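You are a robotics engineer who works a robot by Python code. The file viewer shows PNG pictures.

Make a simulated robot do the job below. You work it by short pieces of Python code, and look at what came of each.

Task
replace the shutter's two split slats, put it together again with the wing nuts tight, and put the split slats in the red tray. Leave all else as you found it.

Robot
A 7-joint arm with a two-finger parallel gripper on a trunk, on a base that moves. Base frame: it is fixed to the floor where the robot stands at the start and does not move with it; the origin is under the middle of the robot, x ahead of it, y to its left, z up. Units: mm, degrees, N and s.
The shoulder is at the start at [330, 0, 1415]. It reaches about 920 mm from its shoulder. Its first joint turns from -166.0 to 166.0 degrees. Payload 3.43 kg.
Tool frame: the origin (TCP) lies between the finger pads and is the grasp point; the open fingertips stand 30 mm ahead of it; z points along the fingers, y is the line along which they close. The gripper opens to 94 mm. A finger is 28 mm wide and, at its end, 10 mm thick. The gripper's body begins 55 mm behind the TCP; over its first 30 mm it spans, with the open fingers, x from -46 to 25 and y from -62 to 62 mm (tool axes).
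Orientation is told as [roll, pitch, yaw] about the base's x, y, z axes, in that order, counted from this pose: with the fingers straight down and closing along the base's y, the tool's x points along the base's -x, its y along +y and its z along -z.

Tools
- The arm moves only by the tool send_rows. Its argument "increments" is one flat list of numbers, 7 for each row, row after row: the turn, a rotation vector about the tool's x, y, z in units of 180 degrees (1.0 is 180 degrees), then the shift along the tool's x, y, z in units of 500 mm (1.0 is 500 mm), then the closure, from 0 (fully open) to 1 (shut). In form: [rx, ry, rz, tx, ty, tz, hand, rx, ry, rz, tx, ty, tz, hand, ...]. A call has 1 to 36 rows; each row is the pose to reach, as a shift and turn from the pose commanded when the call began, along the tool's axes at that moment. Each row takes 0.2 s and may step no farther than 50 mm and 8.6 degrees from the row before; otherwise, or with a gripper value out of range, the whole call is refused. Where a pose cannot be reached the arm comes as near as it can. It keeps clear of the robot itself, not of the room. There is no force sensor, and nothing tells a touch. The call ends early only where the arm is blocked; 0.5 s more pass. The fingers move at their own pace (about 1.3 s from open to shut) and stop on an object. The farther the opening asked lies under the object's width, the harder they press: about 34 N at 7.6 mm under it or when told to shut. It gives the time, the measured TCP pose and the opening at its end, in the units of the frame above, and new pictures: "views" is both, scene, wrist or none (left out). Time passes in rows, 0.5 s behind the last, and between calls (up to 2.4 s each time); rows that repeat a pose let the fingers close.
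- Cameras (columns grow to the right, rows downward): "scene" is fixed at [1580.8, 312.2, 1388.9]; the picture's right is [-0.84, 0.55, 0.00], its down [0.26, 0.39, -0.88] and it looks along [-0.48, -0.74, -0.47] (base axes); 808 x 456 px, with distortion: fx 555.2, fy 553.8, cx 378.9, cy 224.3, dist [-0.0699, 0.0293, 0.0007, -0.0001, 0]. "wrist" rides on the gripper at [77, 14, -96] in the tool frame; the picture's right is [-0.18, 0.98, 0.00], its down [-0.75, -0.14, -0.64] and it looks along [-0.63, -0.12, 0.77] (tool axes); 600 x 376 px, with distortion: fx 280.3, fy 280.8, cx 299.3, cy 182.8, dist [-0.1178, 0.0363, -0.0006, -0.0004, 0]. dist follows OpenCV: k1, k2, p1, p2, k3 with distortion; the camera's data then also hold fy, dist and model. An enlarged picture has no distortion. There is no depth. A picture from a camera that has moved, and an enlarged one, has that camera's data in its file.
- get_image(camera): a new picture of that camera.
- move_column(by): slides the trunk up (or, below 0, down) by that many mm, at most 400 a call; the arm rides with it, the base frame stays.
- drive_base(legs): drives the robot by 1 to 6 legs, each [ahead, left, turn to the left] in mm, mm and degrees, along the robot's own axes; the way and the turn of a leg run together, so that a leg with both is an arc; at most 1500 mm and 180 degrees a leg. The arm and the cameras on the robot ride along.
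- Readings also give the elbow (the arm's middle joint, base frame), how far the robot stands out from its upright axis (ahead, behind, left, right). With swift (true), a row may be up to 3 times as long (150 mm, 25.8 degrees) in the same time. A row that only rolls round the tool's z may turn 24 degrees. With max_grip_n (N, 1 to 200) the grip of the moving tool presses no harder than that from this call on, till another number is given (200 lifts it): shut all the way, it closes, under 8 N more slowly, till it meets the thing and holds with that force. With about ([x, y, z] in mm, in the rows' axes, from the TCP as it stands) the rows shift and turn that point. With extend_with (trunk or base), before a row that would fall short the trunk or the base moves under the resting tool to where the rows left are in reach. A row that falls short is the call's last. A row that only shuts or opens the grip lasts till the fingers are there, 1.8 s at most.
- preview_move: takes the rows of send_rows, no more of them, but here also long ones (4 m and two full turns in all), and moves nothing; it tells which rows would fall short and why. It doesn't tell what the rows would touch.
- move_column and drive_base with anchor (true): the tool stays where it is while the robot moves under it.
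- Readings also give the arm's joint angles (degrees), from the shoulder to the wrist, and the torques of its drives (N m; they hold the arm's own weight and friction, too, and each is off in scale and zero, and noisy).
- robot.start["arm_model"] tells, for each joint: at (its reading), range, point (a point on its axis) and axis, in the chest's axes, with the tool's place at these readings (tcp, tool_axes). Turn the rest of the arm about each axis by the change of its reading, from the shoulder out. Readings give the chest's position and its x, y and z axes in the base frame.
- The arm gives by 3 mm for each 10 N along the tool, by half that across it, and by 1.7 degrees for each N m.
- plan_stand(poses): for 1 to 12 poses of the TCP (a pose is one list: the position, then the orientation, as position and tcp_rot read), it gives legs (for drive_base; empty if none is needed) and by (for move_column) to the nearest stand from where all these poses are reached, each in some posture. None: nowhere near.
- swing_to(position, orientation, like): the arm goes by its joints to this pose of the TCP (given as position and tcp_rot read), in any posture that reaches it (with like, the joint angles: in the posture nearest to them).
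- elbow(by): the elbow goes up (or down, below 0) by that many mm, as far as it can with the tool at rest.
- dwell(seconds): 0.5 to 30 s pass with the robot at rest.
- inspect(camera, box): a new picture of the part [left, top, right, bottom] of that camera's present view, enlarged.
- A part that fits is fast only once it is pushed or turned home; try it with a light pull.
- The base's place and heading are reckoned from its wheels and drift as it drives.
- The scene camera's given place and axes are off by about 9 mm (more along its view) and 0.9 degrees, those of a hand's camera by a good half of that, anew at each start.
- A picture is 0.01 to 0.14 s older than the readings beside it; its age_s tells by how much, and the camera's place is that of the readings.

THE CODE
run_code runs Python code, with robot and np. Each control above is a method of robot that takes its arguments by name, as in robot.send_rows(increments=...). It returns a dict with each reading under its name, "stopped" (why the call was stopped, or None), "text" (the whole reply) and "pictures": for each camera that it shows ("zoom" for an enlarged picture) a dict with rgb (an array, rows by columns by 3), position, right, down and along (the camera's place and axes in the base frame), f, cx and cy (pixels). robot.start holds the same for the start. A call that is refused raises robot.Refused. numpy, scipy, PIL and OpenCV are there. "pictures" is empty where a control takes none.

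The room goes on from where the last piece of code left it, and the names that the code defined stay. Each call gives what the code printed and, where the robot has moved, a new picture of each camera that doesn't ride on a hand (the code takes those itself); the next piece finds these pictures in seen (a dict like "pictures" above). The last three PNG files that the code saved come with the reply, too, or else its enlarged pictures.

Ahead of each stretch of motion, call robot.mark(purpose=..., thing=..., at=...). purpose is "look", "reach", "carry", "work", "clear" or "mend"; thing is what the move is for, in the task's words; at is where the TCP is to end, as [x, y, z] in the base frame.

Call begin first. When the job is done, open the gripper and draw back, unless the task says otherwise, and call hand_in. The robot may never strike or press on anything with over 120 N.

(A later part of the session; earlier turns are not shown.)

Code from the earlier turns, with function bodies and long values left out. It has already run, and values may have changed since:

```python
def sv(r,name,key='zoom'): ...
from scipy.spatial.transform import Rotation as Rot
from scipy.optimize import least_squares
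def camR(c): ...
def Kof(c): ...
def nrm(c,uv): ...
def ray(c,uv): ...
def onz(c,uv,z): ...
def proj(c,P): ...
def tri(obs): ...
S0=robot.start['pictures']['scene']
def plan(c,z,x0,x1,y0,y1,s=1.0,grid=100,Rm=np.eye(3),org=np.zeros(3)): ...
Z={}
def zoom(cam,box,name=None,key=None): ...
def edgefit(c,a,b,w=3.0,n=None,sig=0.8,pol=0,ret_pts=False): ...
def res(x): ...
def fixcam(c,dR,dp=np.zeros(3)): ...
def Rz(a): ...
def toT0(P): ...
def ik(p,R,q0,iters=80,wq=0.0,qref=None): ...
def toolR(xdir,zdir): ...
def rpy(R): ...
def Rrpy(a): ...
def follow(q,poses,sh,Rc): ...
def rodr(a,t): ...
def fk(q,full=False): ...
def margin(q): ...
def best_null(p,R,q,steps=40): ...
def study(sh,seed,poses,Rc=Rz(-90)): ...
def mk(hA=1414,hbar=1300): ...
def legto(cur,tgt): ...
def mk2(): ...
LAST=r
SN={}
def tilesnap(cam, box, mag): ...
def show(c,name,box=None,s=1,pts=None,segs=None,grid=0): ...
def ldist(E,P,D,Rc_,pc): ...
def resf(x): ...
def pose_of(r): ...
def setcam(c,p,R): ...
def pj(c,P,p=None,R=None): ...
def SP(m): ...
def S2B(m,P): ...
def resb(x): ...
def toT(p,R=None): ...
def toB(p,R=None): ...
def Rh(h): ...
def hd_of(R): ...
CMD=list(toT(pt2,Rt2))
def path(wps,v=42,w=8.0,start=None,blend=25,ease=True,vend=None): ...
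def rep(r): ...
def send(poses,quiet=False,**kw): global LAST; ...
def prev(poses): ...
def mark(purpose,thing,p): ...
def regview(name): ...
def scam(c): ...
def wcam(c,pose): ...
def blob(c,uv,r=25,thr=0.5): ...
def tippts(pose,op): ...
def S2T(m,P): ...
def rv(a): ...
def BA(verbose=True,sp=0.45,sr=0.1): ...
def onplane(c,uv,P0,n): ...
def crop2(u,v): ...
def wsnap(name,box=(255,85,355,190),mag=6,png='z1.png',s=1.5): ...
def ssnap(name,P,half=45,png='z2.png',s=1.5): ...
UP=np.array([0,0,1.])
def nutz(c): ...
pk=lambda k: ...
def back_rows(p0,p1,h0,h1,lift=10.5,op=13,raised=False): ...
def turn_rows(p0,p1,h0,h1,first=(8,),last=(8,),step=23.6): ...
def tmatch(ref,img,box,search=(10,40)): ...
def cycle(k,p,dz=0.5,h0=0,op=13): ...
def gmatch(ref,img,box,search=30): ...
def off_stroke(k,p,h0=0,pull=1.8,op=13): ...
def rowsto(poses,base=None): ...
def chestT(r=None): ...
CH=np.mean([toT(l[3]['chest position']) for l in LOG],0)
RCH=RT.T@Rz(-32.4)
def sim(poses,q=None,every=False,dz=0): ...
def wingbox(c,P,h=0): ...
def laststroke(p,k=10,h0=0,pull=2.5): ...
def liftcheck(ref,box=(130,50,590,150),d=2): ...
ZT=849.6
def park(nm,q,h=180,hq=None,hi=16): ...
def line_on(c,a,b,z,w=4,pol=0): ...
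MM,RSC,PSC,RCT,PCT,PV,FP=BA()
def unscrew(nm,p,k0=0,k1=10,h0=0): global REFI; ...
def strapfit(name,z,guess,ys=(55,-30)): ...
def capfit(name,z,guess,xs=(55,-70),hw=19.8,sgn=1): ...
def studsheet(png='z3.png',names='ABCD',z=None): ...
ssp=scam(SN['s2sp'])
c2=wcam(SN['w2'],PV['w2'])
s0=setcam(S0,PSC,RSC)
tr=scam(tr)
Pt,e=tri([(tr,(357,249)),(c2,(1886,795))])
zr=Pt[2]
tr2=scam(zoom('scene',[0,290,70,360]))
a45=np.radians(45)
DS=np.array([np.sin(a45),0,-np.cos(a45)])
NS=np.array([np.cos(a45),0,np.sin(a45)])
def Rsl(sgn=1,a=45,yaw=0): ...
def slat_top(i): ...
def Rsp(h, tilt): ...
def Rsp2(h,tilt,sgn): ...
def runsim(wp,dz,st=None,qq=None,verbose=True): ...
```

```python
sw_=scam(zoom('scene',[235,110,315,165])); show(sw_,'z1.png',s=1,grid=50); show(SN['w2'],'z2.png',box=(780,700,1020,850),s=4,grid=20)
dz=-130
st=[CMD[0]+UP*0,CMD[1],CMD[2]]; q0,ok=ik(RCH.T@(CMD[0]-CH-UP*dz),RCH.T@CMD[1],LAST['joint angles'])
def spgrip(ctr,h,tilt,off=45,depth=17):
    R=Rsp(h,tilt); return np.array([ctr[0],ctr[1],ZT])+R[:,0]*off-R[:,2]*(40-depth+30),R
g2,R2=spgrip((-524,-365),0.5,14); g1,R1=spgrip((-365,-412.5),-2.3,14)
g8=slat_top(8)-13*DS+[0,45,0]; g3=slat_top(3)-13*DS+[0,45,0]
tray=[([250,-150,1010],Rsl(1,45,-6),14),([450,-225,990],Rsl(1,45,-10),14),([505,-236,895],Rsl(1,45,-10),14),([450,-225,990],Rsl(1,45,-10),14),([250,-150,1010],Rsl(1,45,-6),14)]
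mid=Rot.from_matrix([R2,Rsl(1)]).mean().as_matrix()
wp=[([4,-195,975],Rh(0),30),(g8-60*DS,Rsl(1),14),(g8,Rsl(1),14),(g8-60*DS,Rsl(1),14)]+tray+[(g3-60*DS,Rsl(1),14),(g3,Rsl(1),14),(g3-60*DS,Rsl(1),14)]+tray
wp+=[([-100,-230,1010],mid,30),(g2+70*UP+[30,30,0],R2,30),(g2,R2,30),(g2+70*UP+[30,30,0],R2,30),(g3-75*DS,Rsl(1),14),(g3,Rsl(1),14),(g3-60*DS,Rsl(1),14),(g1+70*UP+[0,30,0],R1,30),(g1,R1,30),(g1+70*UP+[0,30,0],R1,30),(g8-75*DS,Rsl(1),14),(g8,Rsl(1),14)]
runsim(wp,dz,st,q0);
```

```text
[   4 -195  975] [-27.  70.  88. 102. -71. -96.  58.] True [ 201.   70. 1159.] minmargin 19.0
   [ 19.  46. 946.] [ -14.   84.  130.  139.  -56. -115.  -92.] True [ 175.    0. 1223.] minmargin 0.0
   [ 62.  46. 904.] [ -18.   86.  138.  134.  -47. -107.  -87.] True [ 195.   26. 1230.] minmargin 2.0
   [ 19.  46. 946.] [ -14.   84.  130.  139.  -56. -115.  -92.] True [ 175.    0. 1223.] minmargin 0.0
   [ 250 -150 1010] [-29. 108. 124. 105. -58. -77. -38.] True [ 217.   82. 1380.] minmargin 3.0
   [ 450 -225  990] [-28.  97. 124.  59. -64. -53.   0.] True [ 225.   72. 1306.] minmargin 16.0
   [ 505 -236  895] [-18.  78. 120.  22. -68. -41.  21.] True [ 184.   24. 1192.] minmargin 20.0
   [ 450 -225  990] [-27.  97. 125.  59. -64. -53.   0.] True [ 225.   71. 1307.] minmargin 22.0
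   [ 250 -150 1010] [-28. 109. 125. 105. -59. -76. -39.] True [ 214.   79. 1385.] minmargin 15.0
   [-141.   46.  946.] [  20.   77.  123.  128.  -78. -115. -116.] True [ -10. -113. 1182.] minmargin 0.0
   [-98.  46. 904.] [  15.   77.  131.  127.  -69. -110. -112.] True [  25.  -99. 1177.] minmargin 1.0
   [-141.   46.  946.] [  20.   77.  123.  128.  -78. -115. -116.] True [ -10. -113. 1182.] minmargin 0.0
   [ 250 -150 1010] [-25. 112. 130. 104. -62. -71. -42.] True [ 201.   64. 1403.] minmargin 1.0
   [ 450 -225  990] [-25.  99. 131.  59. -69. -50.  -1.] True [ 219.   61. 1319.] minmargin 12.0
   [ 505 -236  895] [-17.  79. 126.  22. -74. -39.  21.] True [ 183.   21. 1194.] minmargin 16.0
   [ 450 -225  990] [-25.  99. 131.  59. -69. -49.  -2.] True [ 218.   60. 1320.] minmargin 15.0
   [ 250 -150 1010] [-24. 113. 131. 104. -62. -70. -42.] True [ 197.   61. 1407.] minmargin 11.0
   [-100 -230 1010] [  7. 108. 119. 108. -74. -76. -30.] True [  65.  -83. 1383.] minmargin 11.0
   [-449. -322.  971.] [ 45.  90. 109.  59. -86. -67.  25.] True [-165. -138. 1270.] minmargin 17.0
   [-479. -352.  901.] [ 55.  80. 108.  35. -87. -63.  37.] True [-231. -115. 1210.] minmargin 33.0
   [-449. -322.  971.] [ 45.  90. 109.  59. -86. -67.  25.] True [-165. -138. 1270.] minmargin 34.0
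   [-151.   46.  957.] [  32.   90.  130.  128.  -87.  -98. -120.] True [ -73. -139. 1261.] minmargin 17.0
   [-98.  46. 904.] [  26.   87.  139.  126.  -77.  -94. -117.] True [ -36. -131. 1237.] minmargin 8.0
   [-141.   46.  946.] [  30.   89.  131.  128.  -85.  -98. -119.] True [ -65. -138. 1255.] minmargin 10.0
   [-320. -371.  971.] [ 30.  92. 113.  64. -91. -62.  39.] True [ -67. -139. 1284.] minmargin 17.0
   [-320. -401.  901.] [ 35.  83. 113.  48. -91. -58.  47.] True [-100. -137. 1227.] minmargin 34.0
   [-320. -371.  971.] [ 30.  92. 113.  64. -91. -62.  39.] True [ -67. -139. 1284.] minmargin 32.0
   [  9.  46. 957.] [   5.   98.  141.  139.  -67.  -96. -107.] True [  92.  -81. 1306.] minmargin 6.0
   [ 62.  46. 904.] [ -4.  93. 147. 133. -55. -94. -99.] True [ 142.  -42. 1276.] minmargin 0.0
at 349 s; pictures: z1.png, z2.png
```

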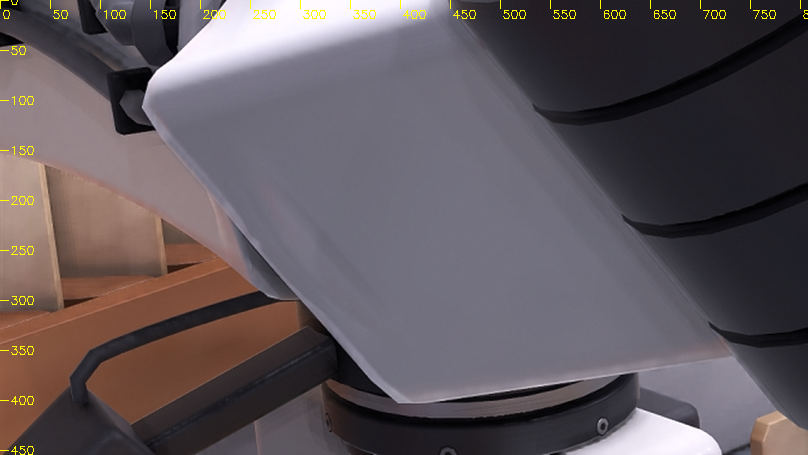

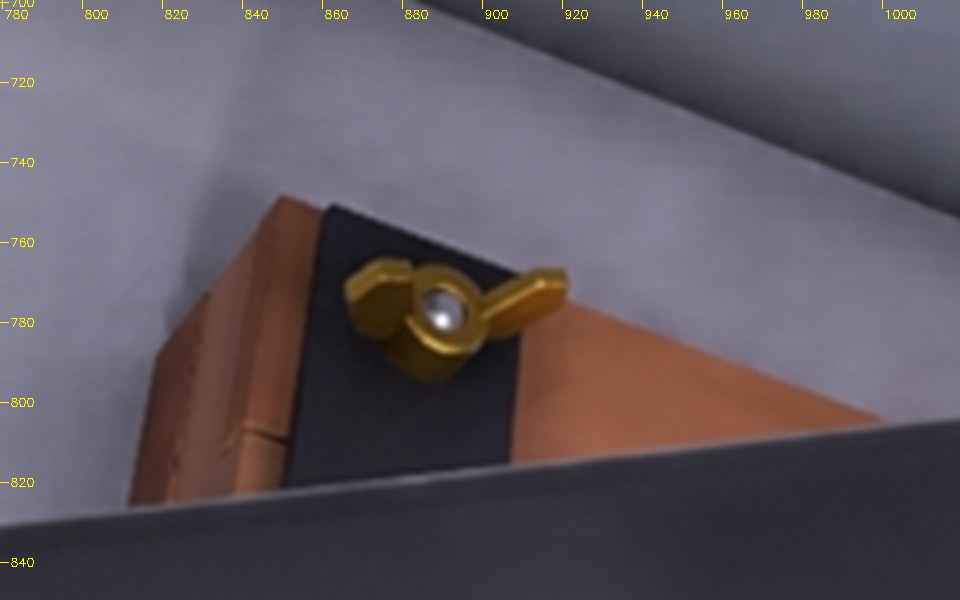

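```python
s0u=scam(Z['s0'])
print('wall nut',tri([(s0u,(295,145)),(c2,(890,777))]), 'corner',onplane(c2,(850,748),[0,-428,0],[0,1,0]), onplane(s0u,[(278,30),(65,62),(112,212),(86,52)],[0,-428,0],[0,1,0]))
g8=slat_top(8)-13*DS+[0,45,0]
# rise clear with the arm, so that lowering the trunk is the descent
st=list(CMD)
top=g8-70*DS+150*UP
pp=path([([4,-198,985],Rz(5)@Rh(0),30),(top,Rsl(1),15)],v=40,w=8)
o=sim(pp); print(len(pp),o[-1][0].round(0),o[-1][2].round(0),all(x[1] for x in o)); prev(pp)
pp2=path([([4,-198,1000],Rz(5)@Rh(0),30),([4,-190,1140],Rz(25)@Rh(0),20)],v=40,w=8)
```

```text
wall nut (array([-194.347, -422.143,  954.996]), [0.68, 0.68]) corner [[-217.958 -428.     941.31 ]] [[-181.123 -428.    1204.149]
 [ 236.497 -428.    1207.26 ]
 [ 228.79  -428.     949.13 ]
 [ 202.571 -428.    1216.927]]
15 [ -11.   87.  127.  142.  -62. -115.  -95.] [ 167.  -14. 1376.] True
15 rows: every row is in reach
at 349 s; pictures: scene
```

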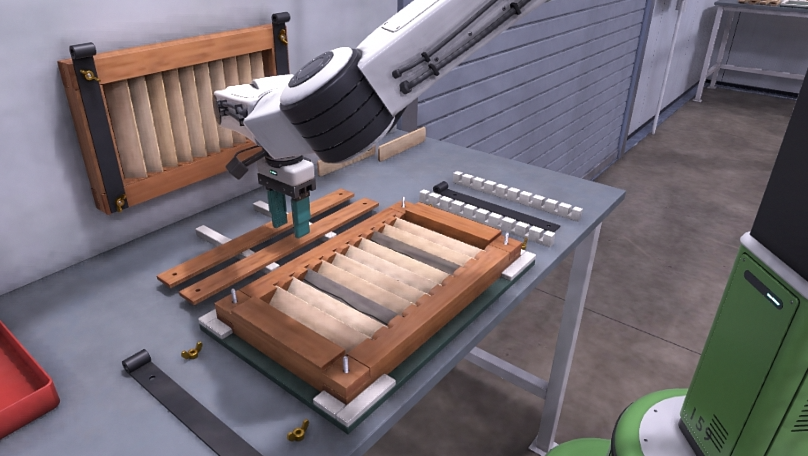

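```python
g8=slat_top(8)-13*DS+[0,45,0]; RS=Rsl(1,45,-0.1)
pp=path([([4,-198,980],Rz(5)@Rh(0),30),(g8-75*DS+[0,-15,8],Rsl(1,42,-4),8.5),(g8-50*DS,RS,8.5,10)],v=40,w=8)
prev(pp); o=sim(pp); print(o[-1][0].round(0),o[-1][2].round(0))
# lowest finger tip along the way
print(min((p+R@np.array([x,y,30]))[2] for p,R,g in pp[2:] for x in(-14,14) for y in (-g/2-10,g/2+10)))
mark('reach','split slat',g8); send(pp)
wsnap('G0',box=(150,0,450,250),mag=5,png='z1.png',s=0.9); ssnap('sG0',g8+20*DS);
```

```text
18 rows: every row is in reach
[ -26.   65.  137.  123.  -29. -115.  -74.] [ 179.   86. 1231.]
907.6904851942813
t 352.8 cmd [ 26.5  45.5 939. ] h 89.9 err [0.6 0.6 3. ] [ 0.   0.3 -0.3] open 9.3 q [-26.6, 64.8, 137.2, 123.4, -28.4, -114.6, -73.7] tq [-0.22, 12.62, -3.54, 3.25, -0.66, -0.81, 0.07] el [ 178.   92. 1232.] chest z 1415.1
at 353 s; pictures: scene, z1.png, z2.png
```

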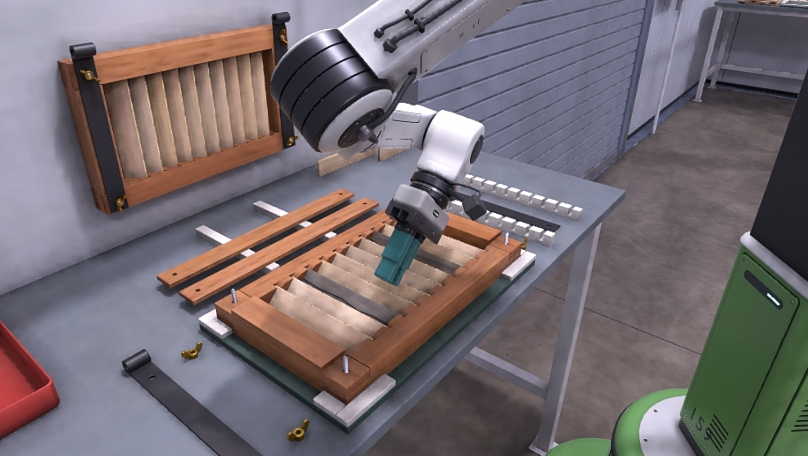

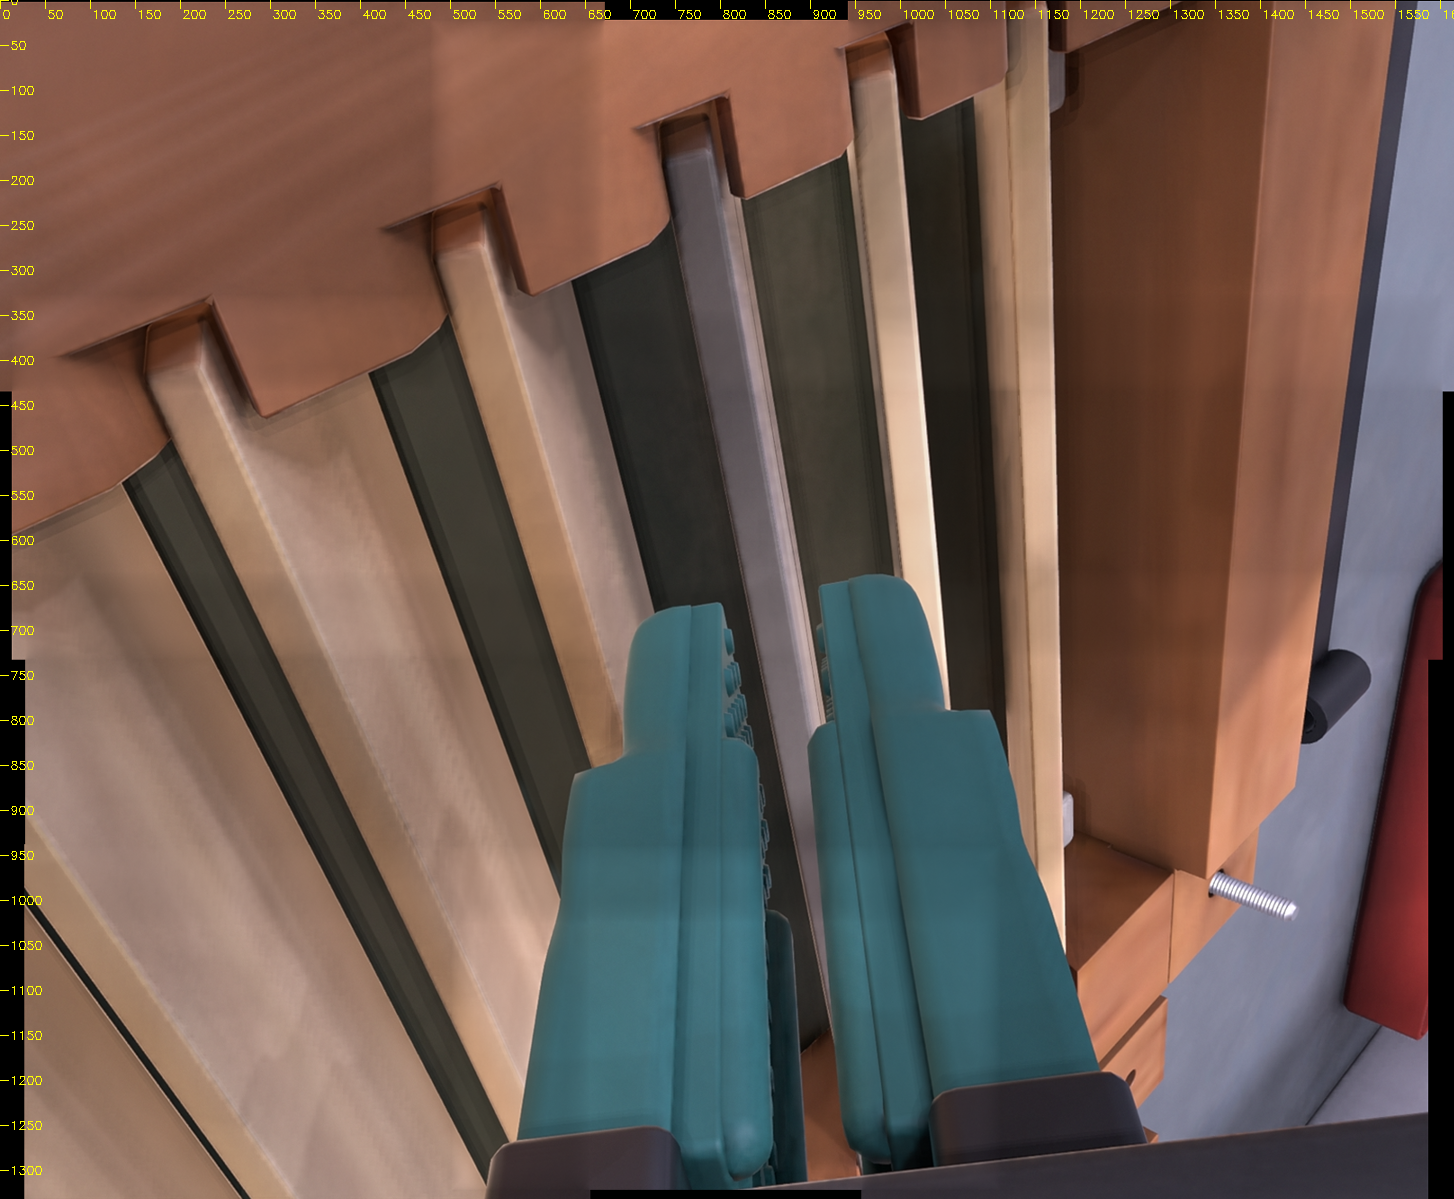

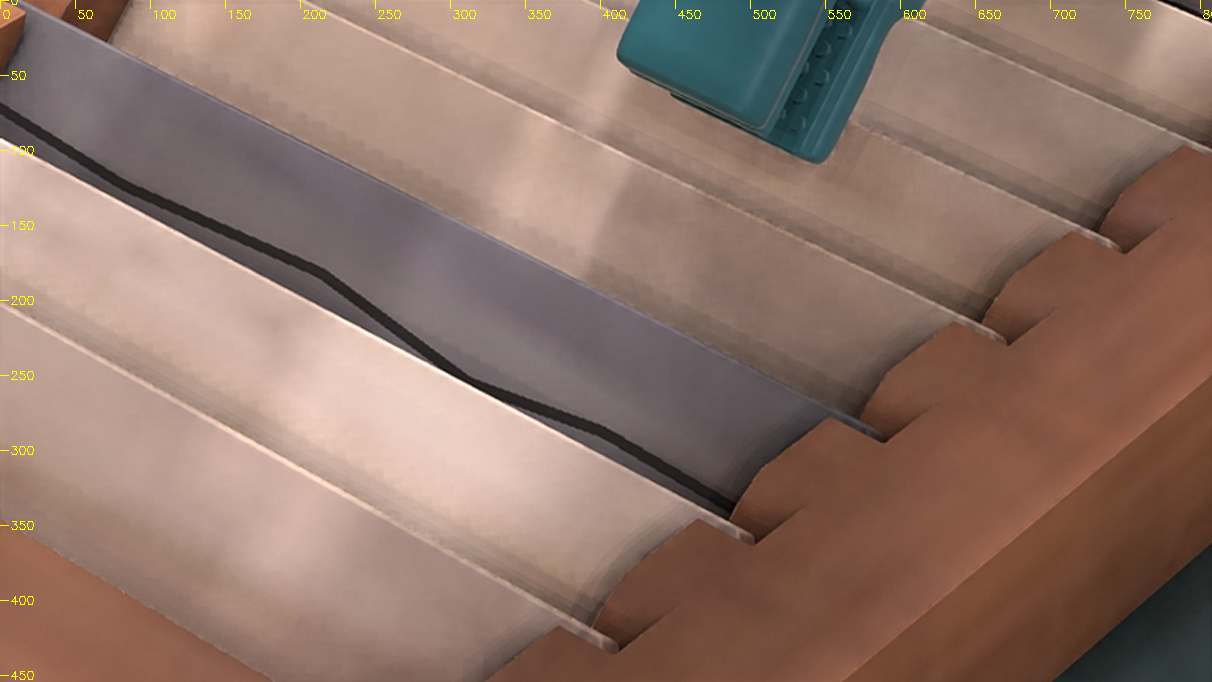

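```python
def tcam(c): return setcam(c,PCT,RCT)
def tline(c,a,b,z,w=5,pol=0):
    ct=tcam(c); E,sd,m,n=edgefit(ct,a,b,w=w,sig=1.0,pol=pol); uv=E[:,:2]*ct['f']+[ct['cx'],ct['cy']]; P=onz(ct,uv,z)
    k=(P[1,1]-P[0,1])/(P[1,0]-P[0,0]); return round(P[0,1]-k*P[0,0],2),round(np.degrees(np.arctan(k)),2),round(sd,2),P[:,0].round(0)
wsnap('G0b',box=(150,0,450,250),mag=5,png=None); rep(robot.dwell.__self__.get_image(camera='wrist') if False else LAST)
print(gmatch(SN['G0']['rgb'],SN['G0b']['rgb'],(400,100,1000,600),search=20))
c=SN['G0b']; ct=tcam(c)
segs=[pj(ct,[[55,y,z],[-80,y,z]]) for y,z in [(-2.5,63),(2.5,63),(-20.1,40.4),(-25.1,40.4),(20.1,85.6),(25.1,85.6)]]
show(c,'z1.png',box=(420,60,1080,800),s=1.6,segs=segs,grid=50)
```

```text
t 352.8 cmd [ 26.5  45.5 939. ] h 89.9 err [0.6 0.6 3. ] [ 0.   0.3 -0.3] open 9.3 q [-26.6, 64.8, 137.2, 123.4, -28.4, -114.6, -73.7] tq [-0.22, 12.62, -3.54, 3.25, -0.66, -0.81, 0.07] el [ 178.   92. 1232.] chest z 1415.1 
(array([0., 0.]), 0.99)
at 353 s; pictures: z1.png
```

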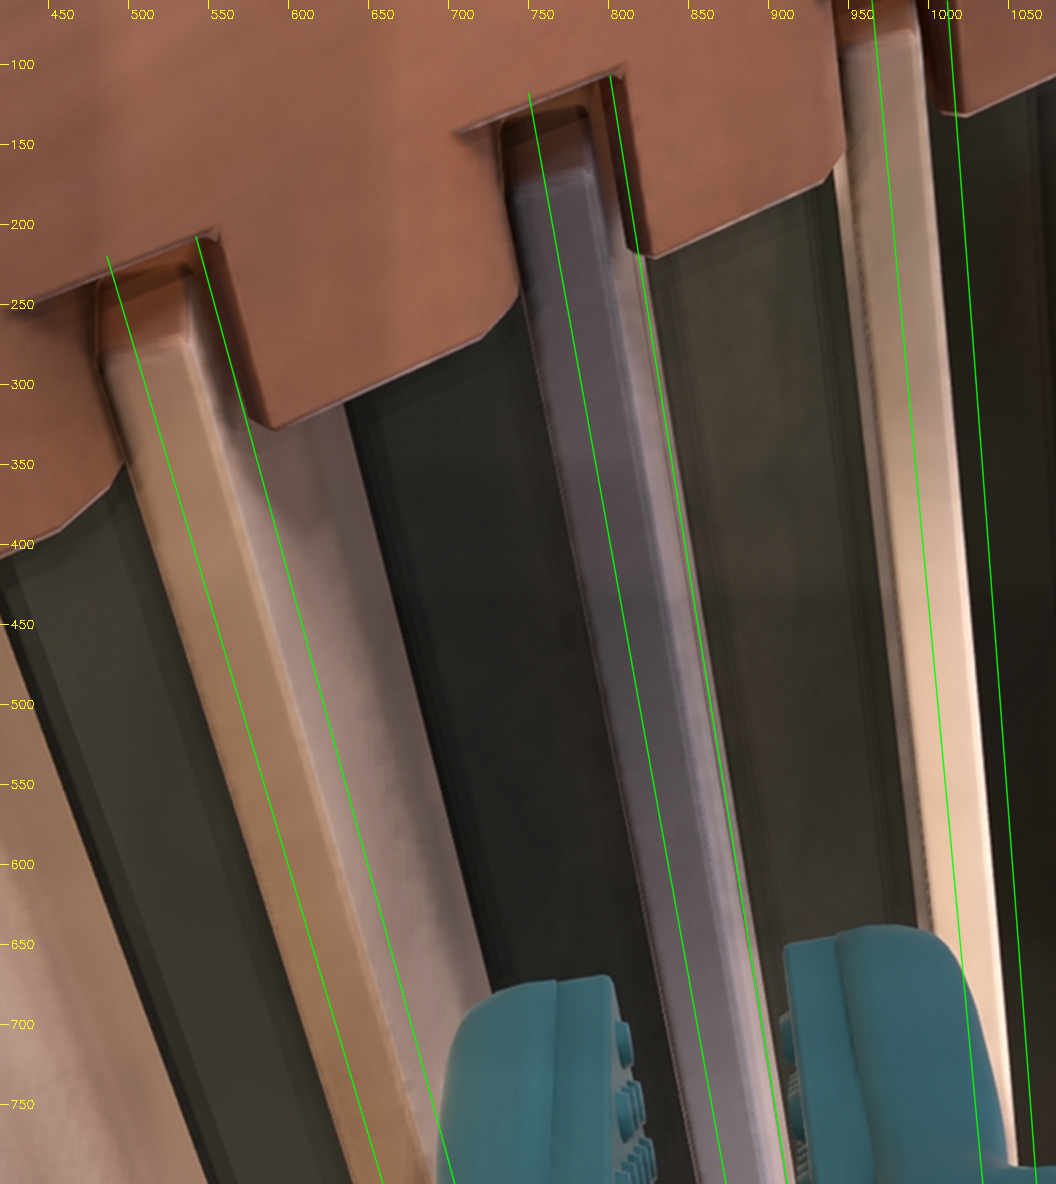

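```python
print(tline(c,(742,215),(845,740),63),tline(c,(490,300),(630,740),40.4),tline(c,(995,100),(1040,620),85.6))
RSy=RS[:,1]; print(RSy)
g8=g8-1.9*RSy
send(path([(g8-24*DS,RS,8.5)],v=10))
wsnap('G1',box=(150,0,450,250),mag=5,png=None); c=SN['G1']; ct=tcam(c)
segs=[pj(ct,[[55,y,z],[-80,y,z]]) for y,z in [(-2.5,37),(2.5,37),(-20.1,14.4),(-25.1,14.4),(20.1,59.6),(25.1,59.6)]]
show(c,'z1.png',box=(400,20,1100,950),s=1.3,segs=segs,grid=50); ssnap('sG1',g8+20*DS);
```

```text
(np.float64(-5.05), np.float64(-0.29), 0.09, array([ 44., -15.])) (np.float64(-26.0), np.float64(-1.24), 0.17, array([49., 41.])) (np.float64(23.37), np.float64(-0.28), 0.08, array([ 48., -14.]))
[ 0.707 -0.001  0.707]
t 353.9 cmd [ 43.5  45.5 919.3] h 89.9 err [0.7 0.1 1.3] [0.2 0.1 0.2] open 9.3 q [-28.0, 65.0, 139.1, 120.0, -26.8, -110.5, -72.6] tq [0.73, 11.86, -3.83, 2.45, -0.63, -0.72, 0.13] el [ 185.   96. 1233.] chest z 1415.1
at 354 s; pictures: scene, z1.png, z2.png
```

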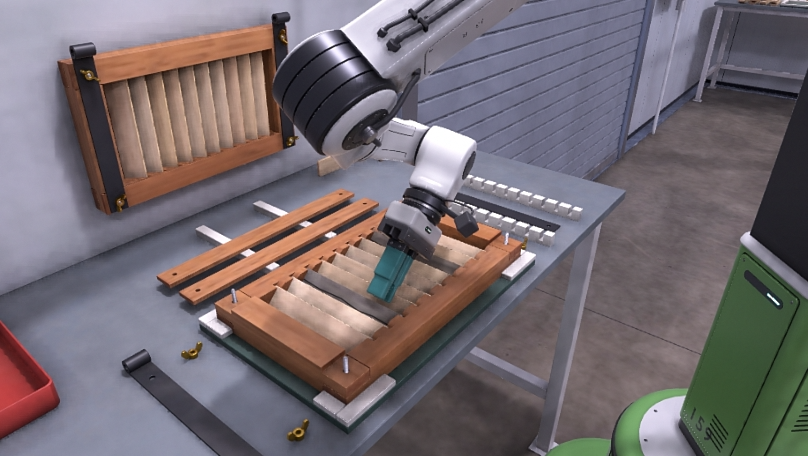

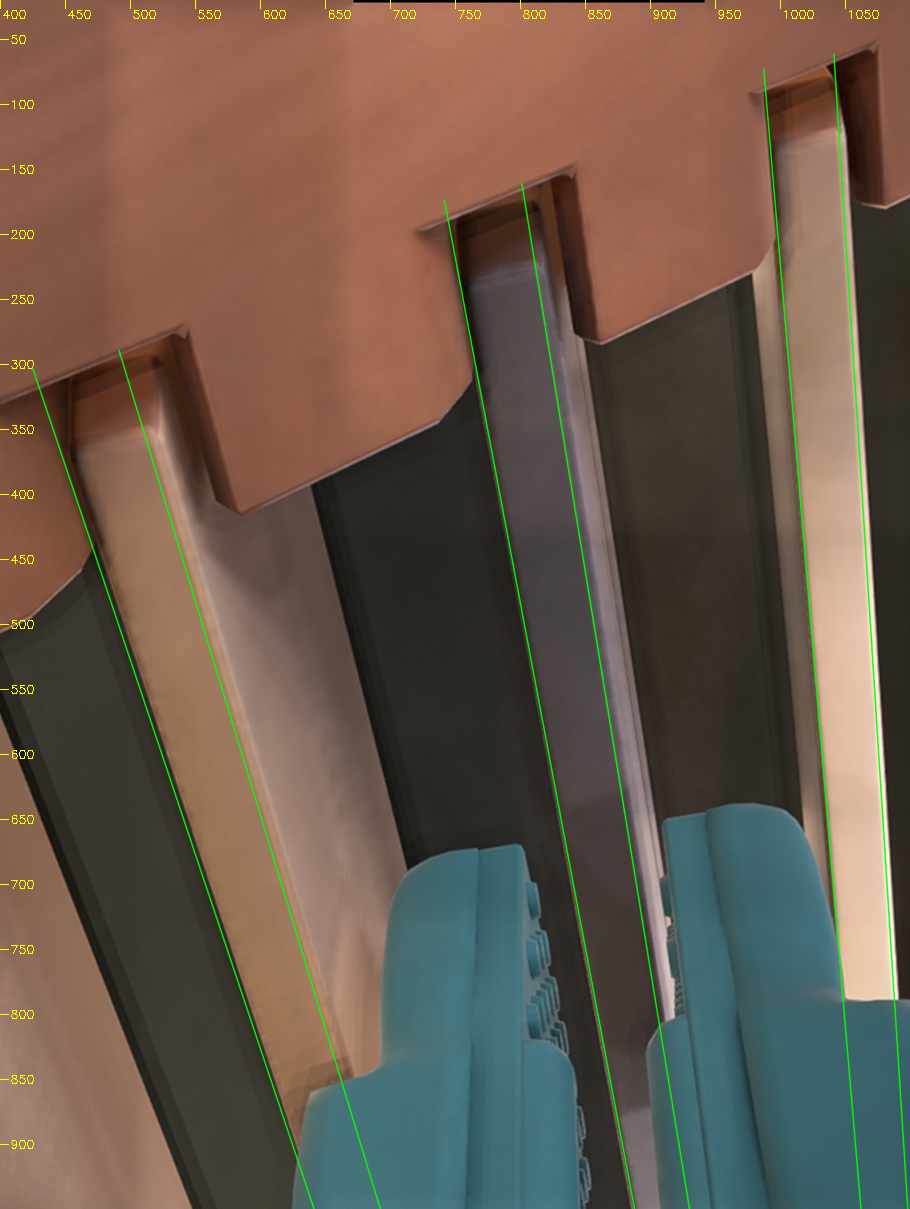

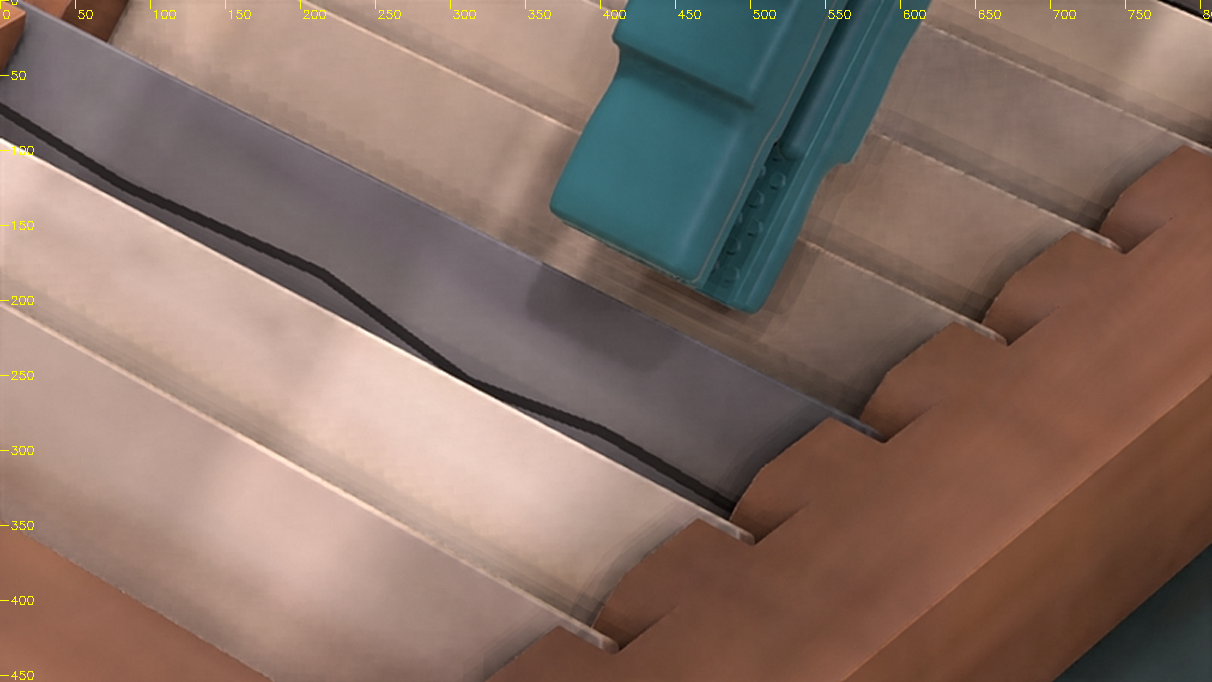

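```python
def slatfit(c,y0,z0,t=5.5,xs=(40,18),idx=(-3,-2,-1,0,1,2),w=9,skip=(),verbose=True,png=None):
    """lower face y, top z, thickness of the slat row in the tool frame"""
    ct=tcam(c); ps=32.0*np.sqrt(0.5); obs=[]; segs=[]
    for i in idx:
        if i in skip: continue
        y=y0+i*ps; z=z0+i*ps
        cand=[('lowtop',y,z)] if y<PCT[1]-4 else []
        if y+t<PCT[1]-8: cand.append(('upbot',y+t,z+40))
        if y+t>PCT[1]+8: cand.append(('uptop',y+t,z))
        if y>PCT[1]+12: cand.append(('lowbot',y,z+40))
        for nm,yy,zz in cand:
            a,b=pj(ct,[[xs[0]-(14 if 'bot' in nm else 0),yy,zz],[xs[1]-(14 if 'bot' in nm else 0),yy,zz]])
            H,W=c['rgb'].shape[:2]
            if min(a[0],b[0])<15 or max(a[0],b[0])>W-15: continue
            try: E,sd,m,n=edgefit(ct,a,b,w=w,sig=1.0)
            except Exception: continue
            if sd<0.5: obs.append((i,nm,E)); segs.append(E[:,:2]*ct['f']+[ct['cx'],ct['cy']])
    def res(x):
        o=[]
        for i,nm,E in obs:
            y=x[0]+i*ps+(x[2] if 'up' in nm else 0); z=x[1]+i*ps+(40 if 'bot' in nm else 0)
            n=RCT.T@np.cross(np.array([0,y,z])-PCT,[1,x[3],0]); n/=np.linalg.norm(n[:2]); o+=list(E@n*ct['f'])
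        return np.r_[o,(x[2]-t)*1.0]
    s=least_squares(res,[y0,z0,t,0],loss='soft_l1',f_scale=1.0)
    if verbose: print('low face y %.2f top z %.2f t %.2f yaw %.2f'%(s.x[0],s.x[1],s.x[2],np.degrees(s.x[3])),[(i,nm) for i,nm,E in obs],s.fun.round(1))
    if png: show(c,png,s=0.9,segs=segs)
    return s.x
slatfit(SN['G1'],-2.4,39,png='z1.png'); slatfit(SN['G0b'],-5,65);
```

```text
low face y -2.38 top z 39.21 t 6.09 yaw -0.59 [(-3, 'upbot'), (-2, 'lowtop'), (-2, 'upbot'), (-1, 'lowtop'), (-1, 'upbot'), (0, 'lowtop'), (1, 'uptop'), (1, 'lowbot'), (2, 'uptop'), (2, 'lowbot')] [ 0.9 -1.6  0.8 -2.4  2.4 -0.1  0.  -2.8  5.   2.4 -1.  -3.5 -0.9 -3.   8.3  6.1  0.  -1.9  9.3  7.4  0.6]
low face y -5.02 top z 65.33 t 6.31 yaw -0.61 [(-3, 'upbot'), (-2, 'lowtop'), (-2, 'upbot'), (-1, 'lowtop'), (0, 'lowtop'), (1, 'uptop'), (2, 'uptop'), (2, 'lowbot')] [ 0.2 -0.2 -0.  -0.7  2.   1.1  0.2 -0.7  0.2 -0.9 -1.  -1.9  0.5 -0.5 10.8  9.5  0.8]
at 354 s; pictures: z1.png
```

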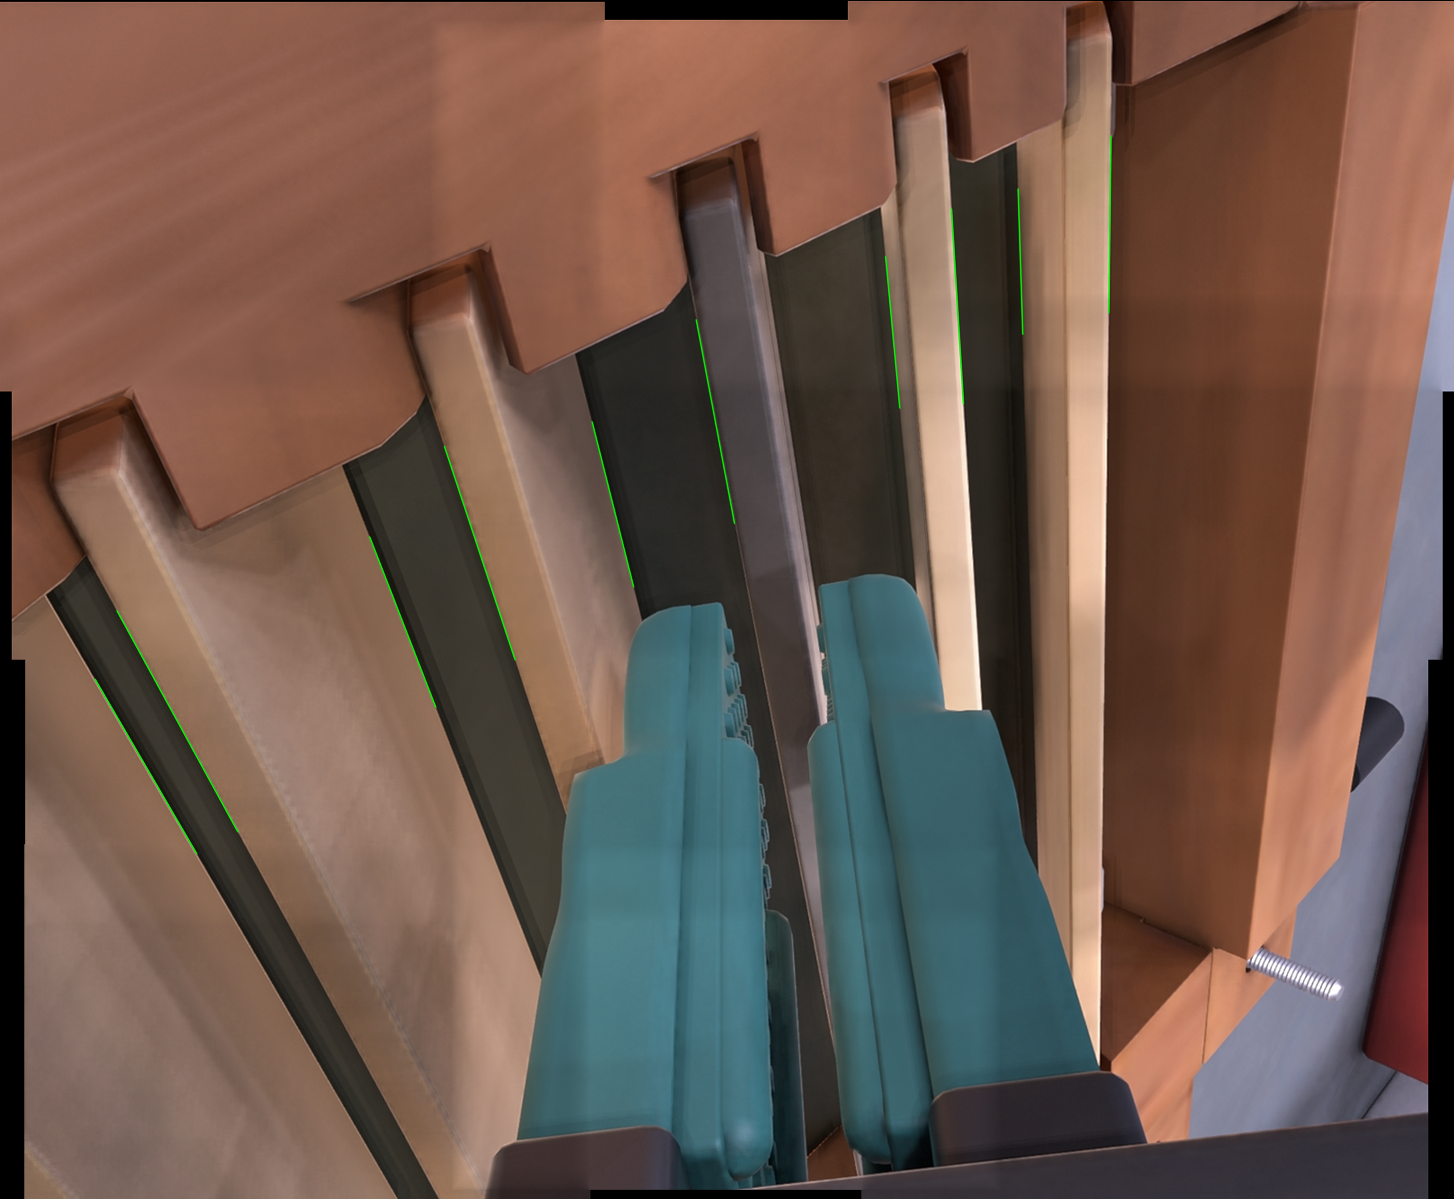

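```python
RS=RS@Rz(-0.3)
g8=CMD[0]+1.1*RS[:,1]+25.2*RS[:,2]
mark('reach','split slat',g8)
send([(g8-d*RS[:,2],RS,8.5) for d in (22,17,11,6,2,0)])
wsnap('G2',box=(150,0,450,250),mag=5,png=None); slatfit(SN['G2'],-3.5,14,idx=(-2,-1,0,1,2),xs=(44,26))
send([(g8,RS,0)])
wsnap('G3',box=(150,0,450,250),mag=5,png='z1.png',s=0.9); ssnap('sG3',g8+20*DS);
```

```text
t 355.6 cmd [ 62.1  45.5 902.2] h 90.1 err [ 1.  -0.2  0.6] [ 0.  -0.1  0. ] open 9.2 q [-29.2, 65.4, 141.0, 117.0, -25.0, -106.7, -71.7] tq [-0.34, 12.76, -3.53, 2.3, -0.66, -0.62, 0.03] el [ 189.  104. 1234.] chest z 1415.1 
low face y -3.72 top z 15.56 t 6.17 yaw 0.30 [(-1, 'lowtop'), (0, 'lowtop'), (1, 'uptop'), (1, 'lowbot'), (2, 'uptop'), (2, 'lowbot')] [-0.5  0.   4.6  4.2 -1.4 -1.4 -0.4 -0.8  6.8  6.4 -0.6 -1.2  0.7]
t 356.6 cmd [ 62.1  45.5 902.2] h 90.1 err [ 1.4 -0.3  0.6] [ 0.  -0.3  0. ] open 5.0 q [-29.1, 65.4, 141.0, 116.9, -25.0, -106.8, -71.7] tq [0.86, 11.23, -3.2, 2.43, -0.67, -0.54, 0.0] el [ 189.   97. 1233.] chest z 1415.1
at 357 s; pictures: scene, z1.png, z2.png
```

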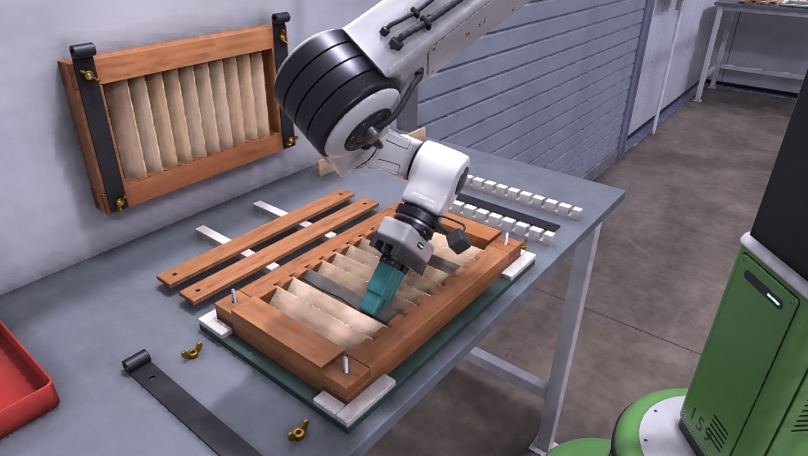

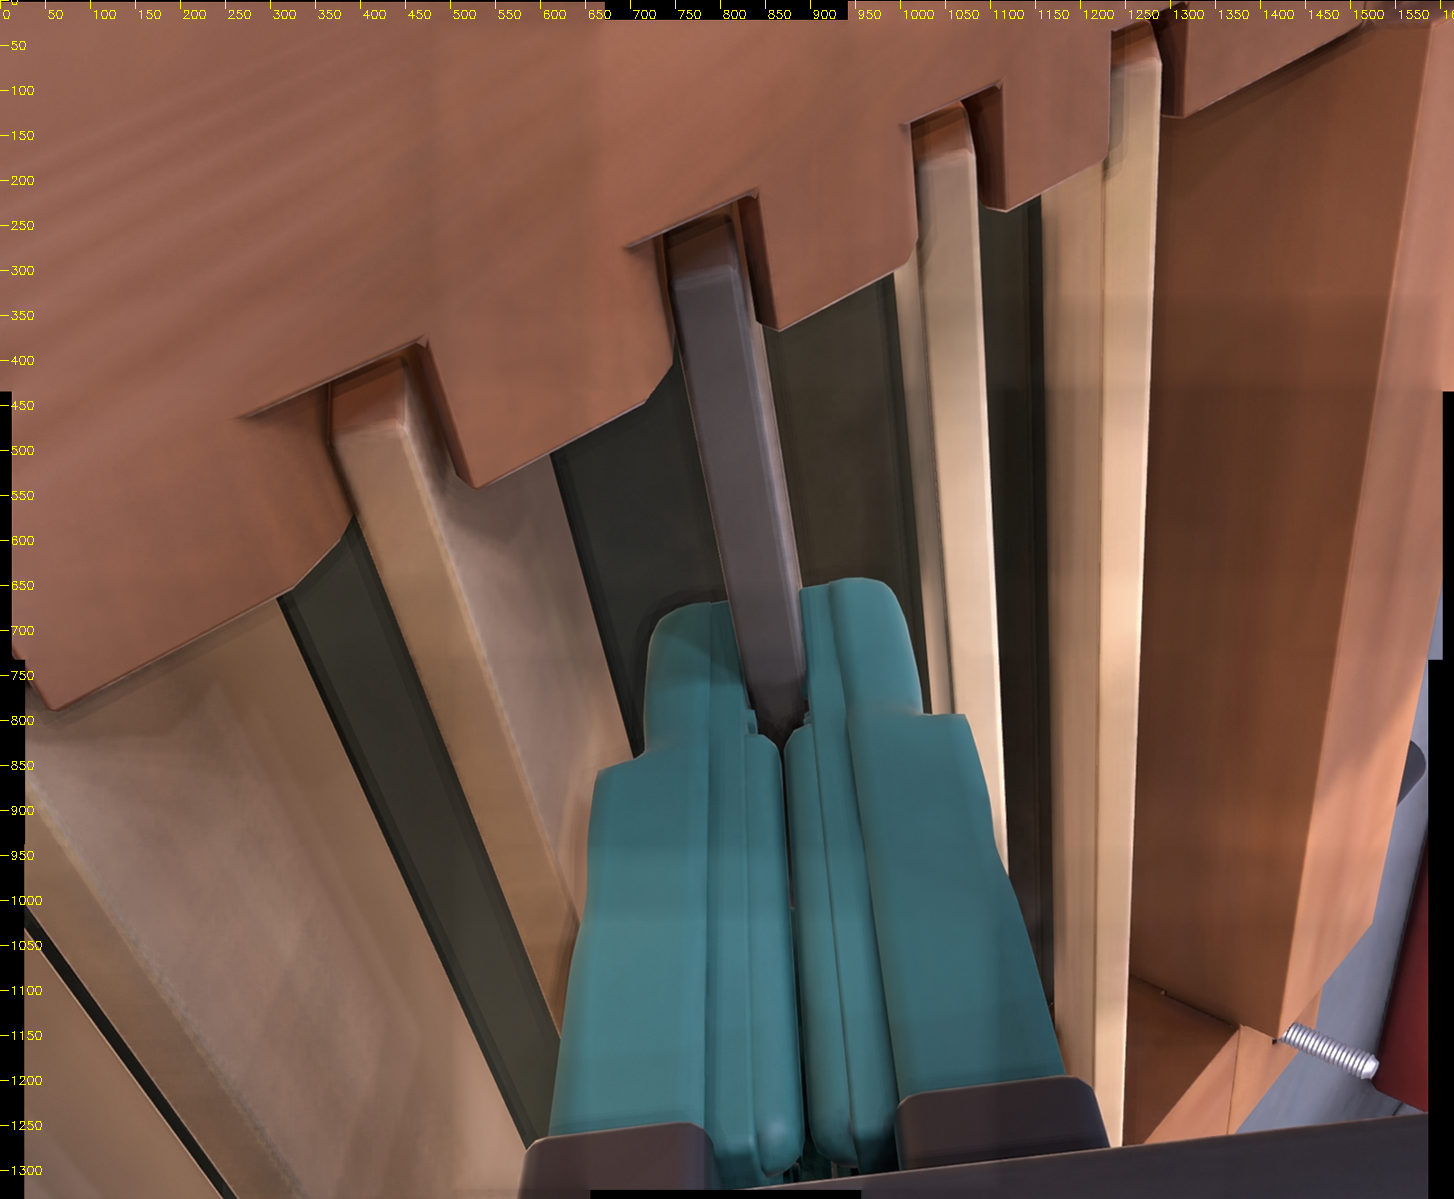

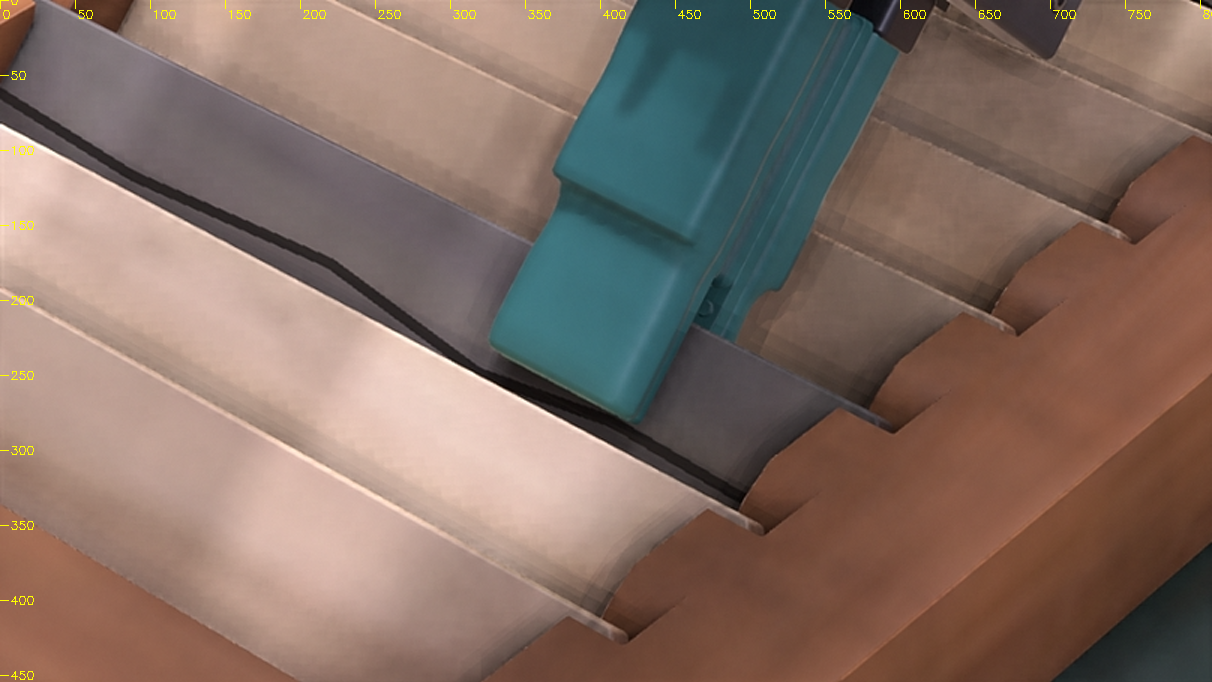

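```python
RS8=RS.copy(); G8=g8.copy()
mark('carry','split slat',g8-46*RS[:,2])
send([(g8-d*RS[:,2],RS,0) for d in (2,6,12,20,28,36,42,46)])
wsnap('G4',box=(150,0,450,250),mag=5,png='z1.png',s=0.8)
SN['sG4']=tilesnap('scene',[280,230,420,340],6); show(SN['sG4'],'z2.png',s=1.6,grid=50)
```

```text
t 358.6 cmd [ 29.6  45.5 934.7] h 90.1 err [ 0.1 -0.3  0.2] [-0.1 -0.2 -0.1] open 5.0 q [-26.5, 64.5, 137.4, 122.4, -28.0, -114.1, -73.9] tq [-0.44, 11.91, -3.45, 2.88, -0.72, -0.98, 0.13] el [ 179.   89. 1229.] chest z 1414.7
at 359 s; pictures: scene, z1.png, z2.png
```

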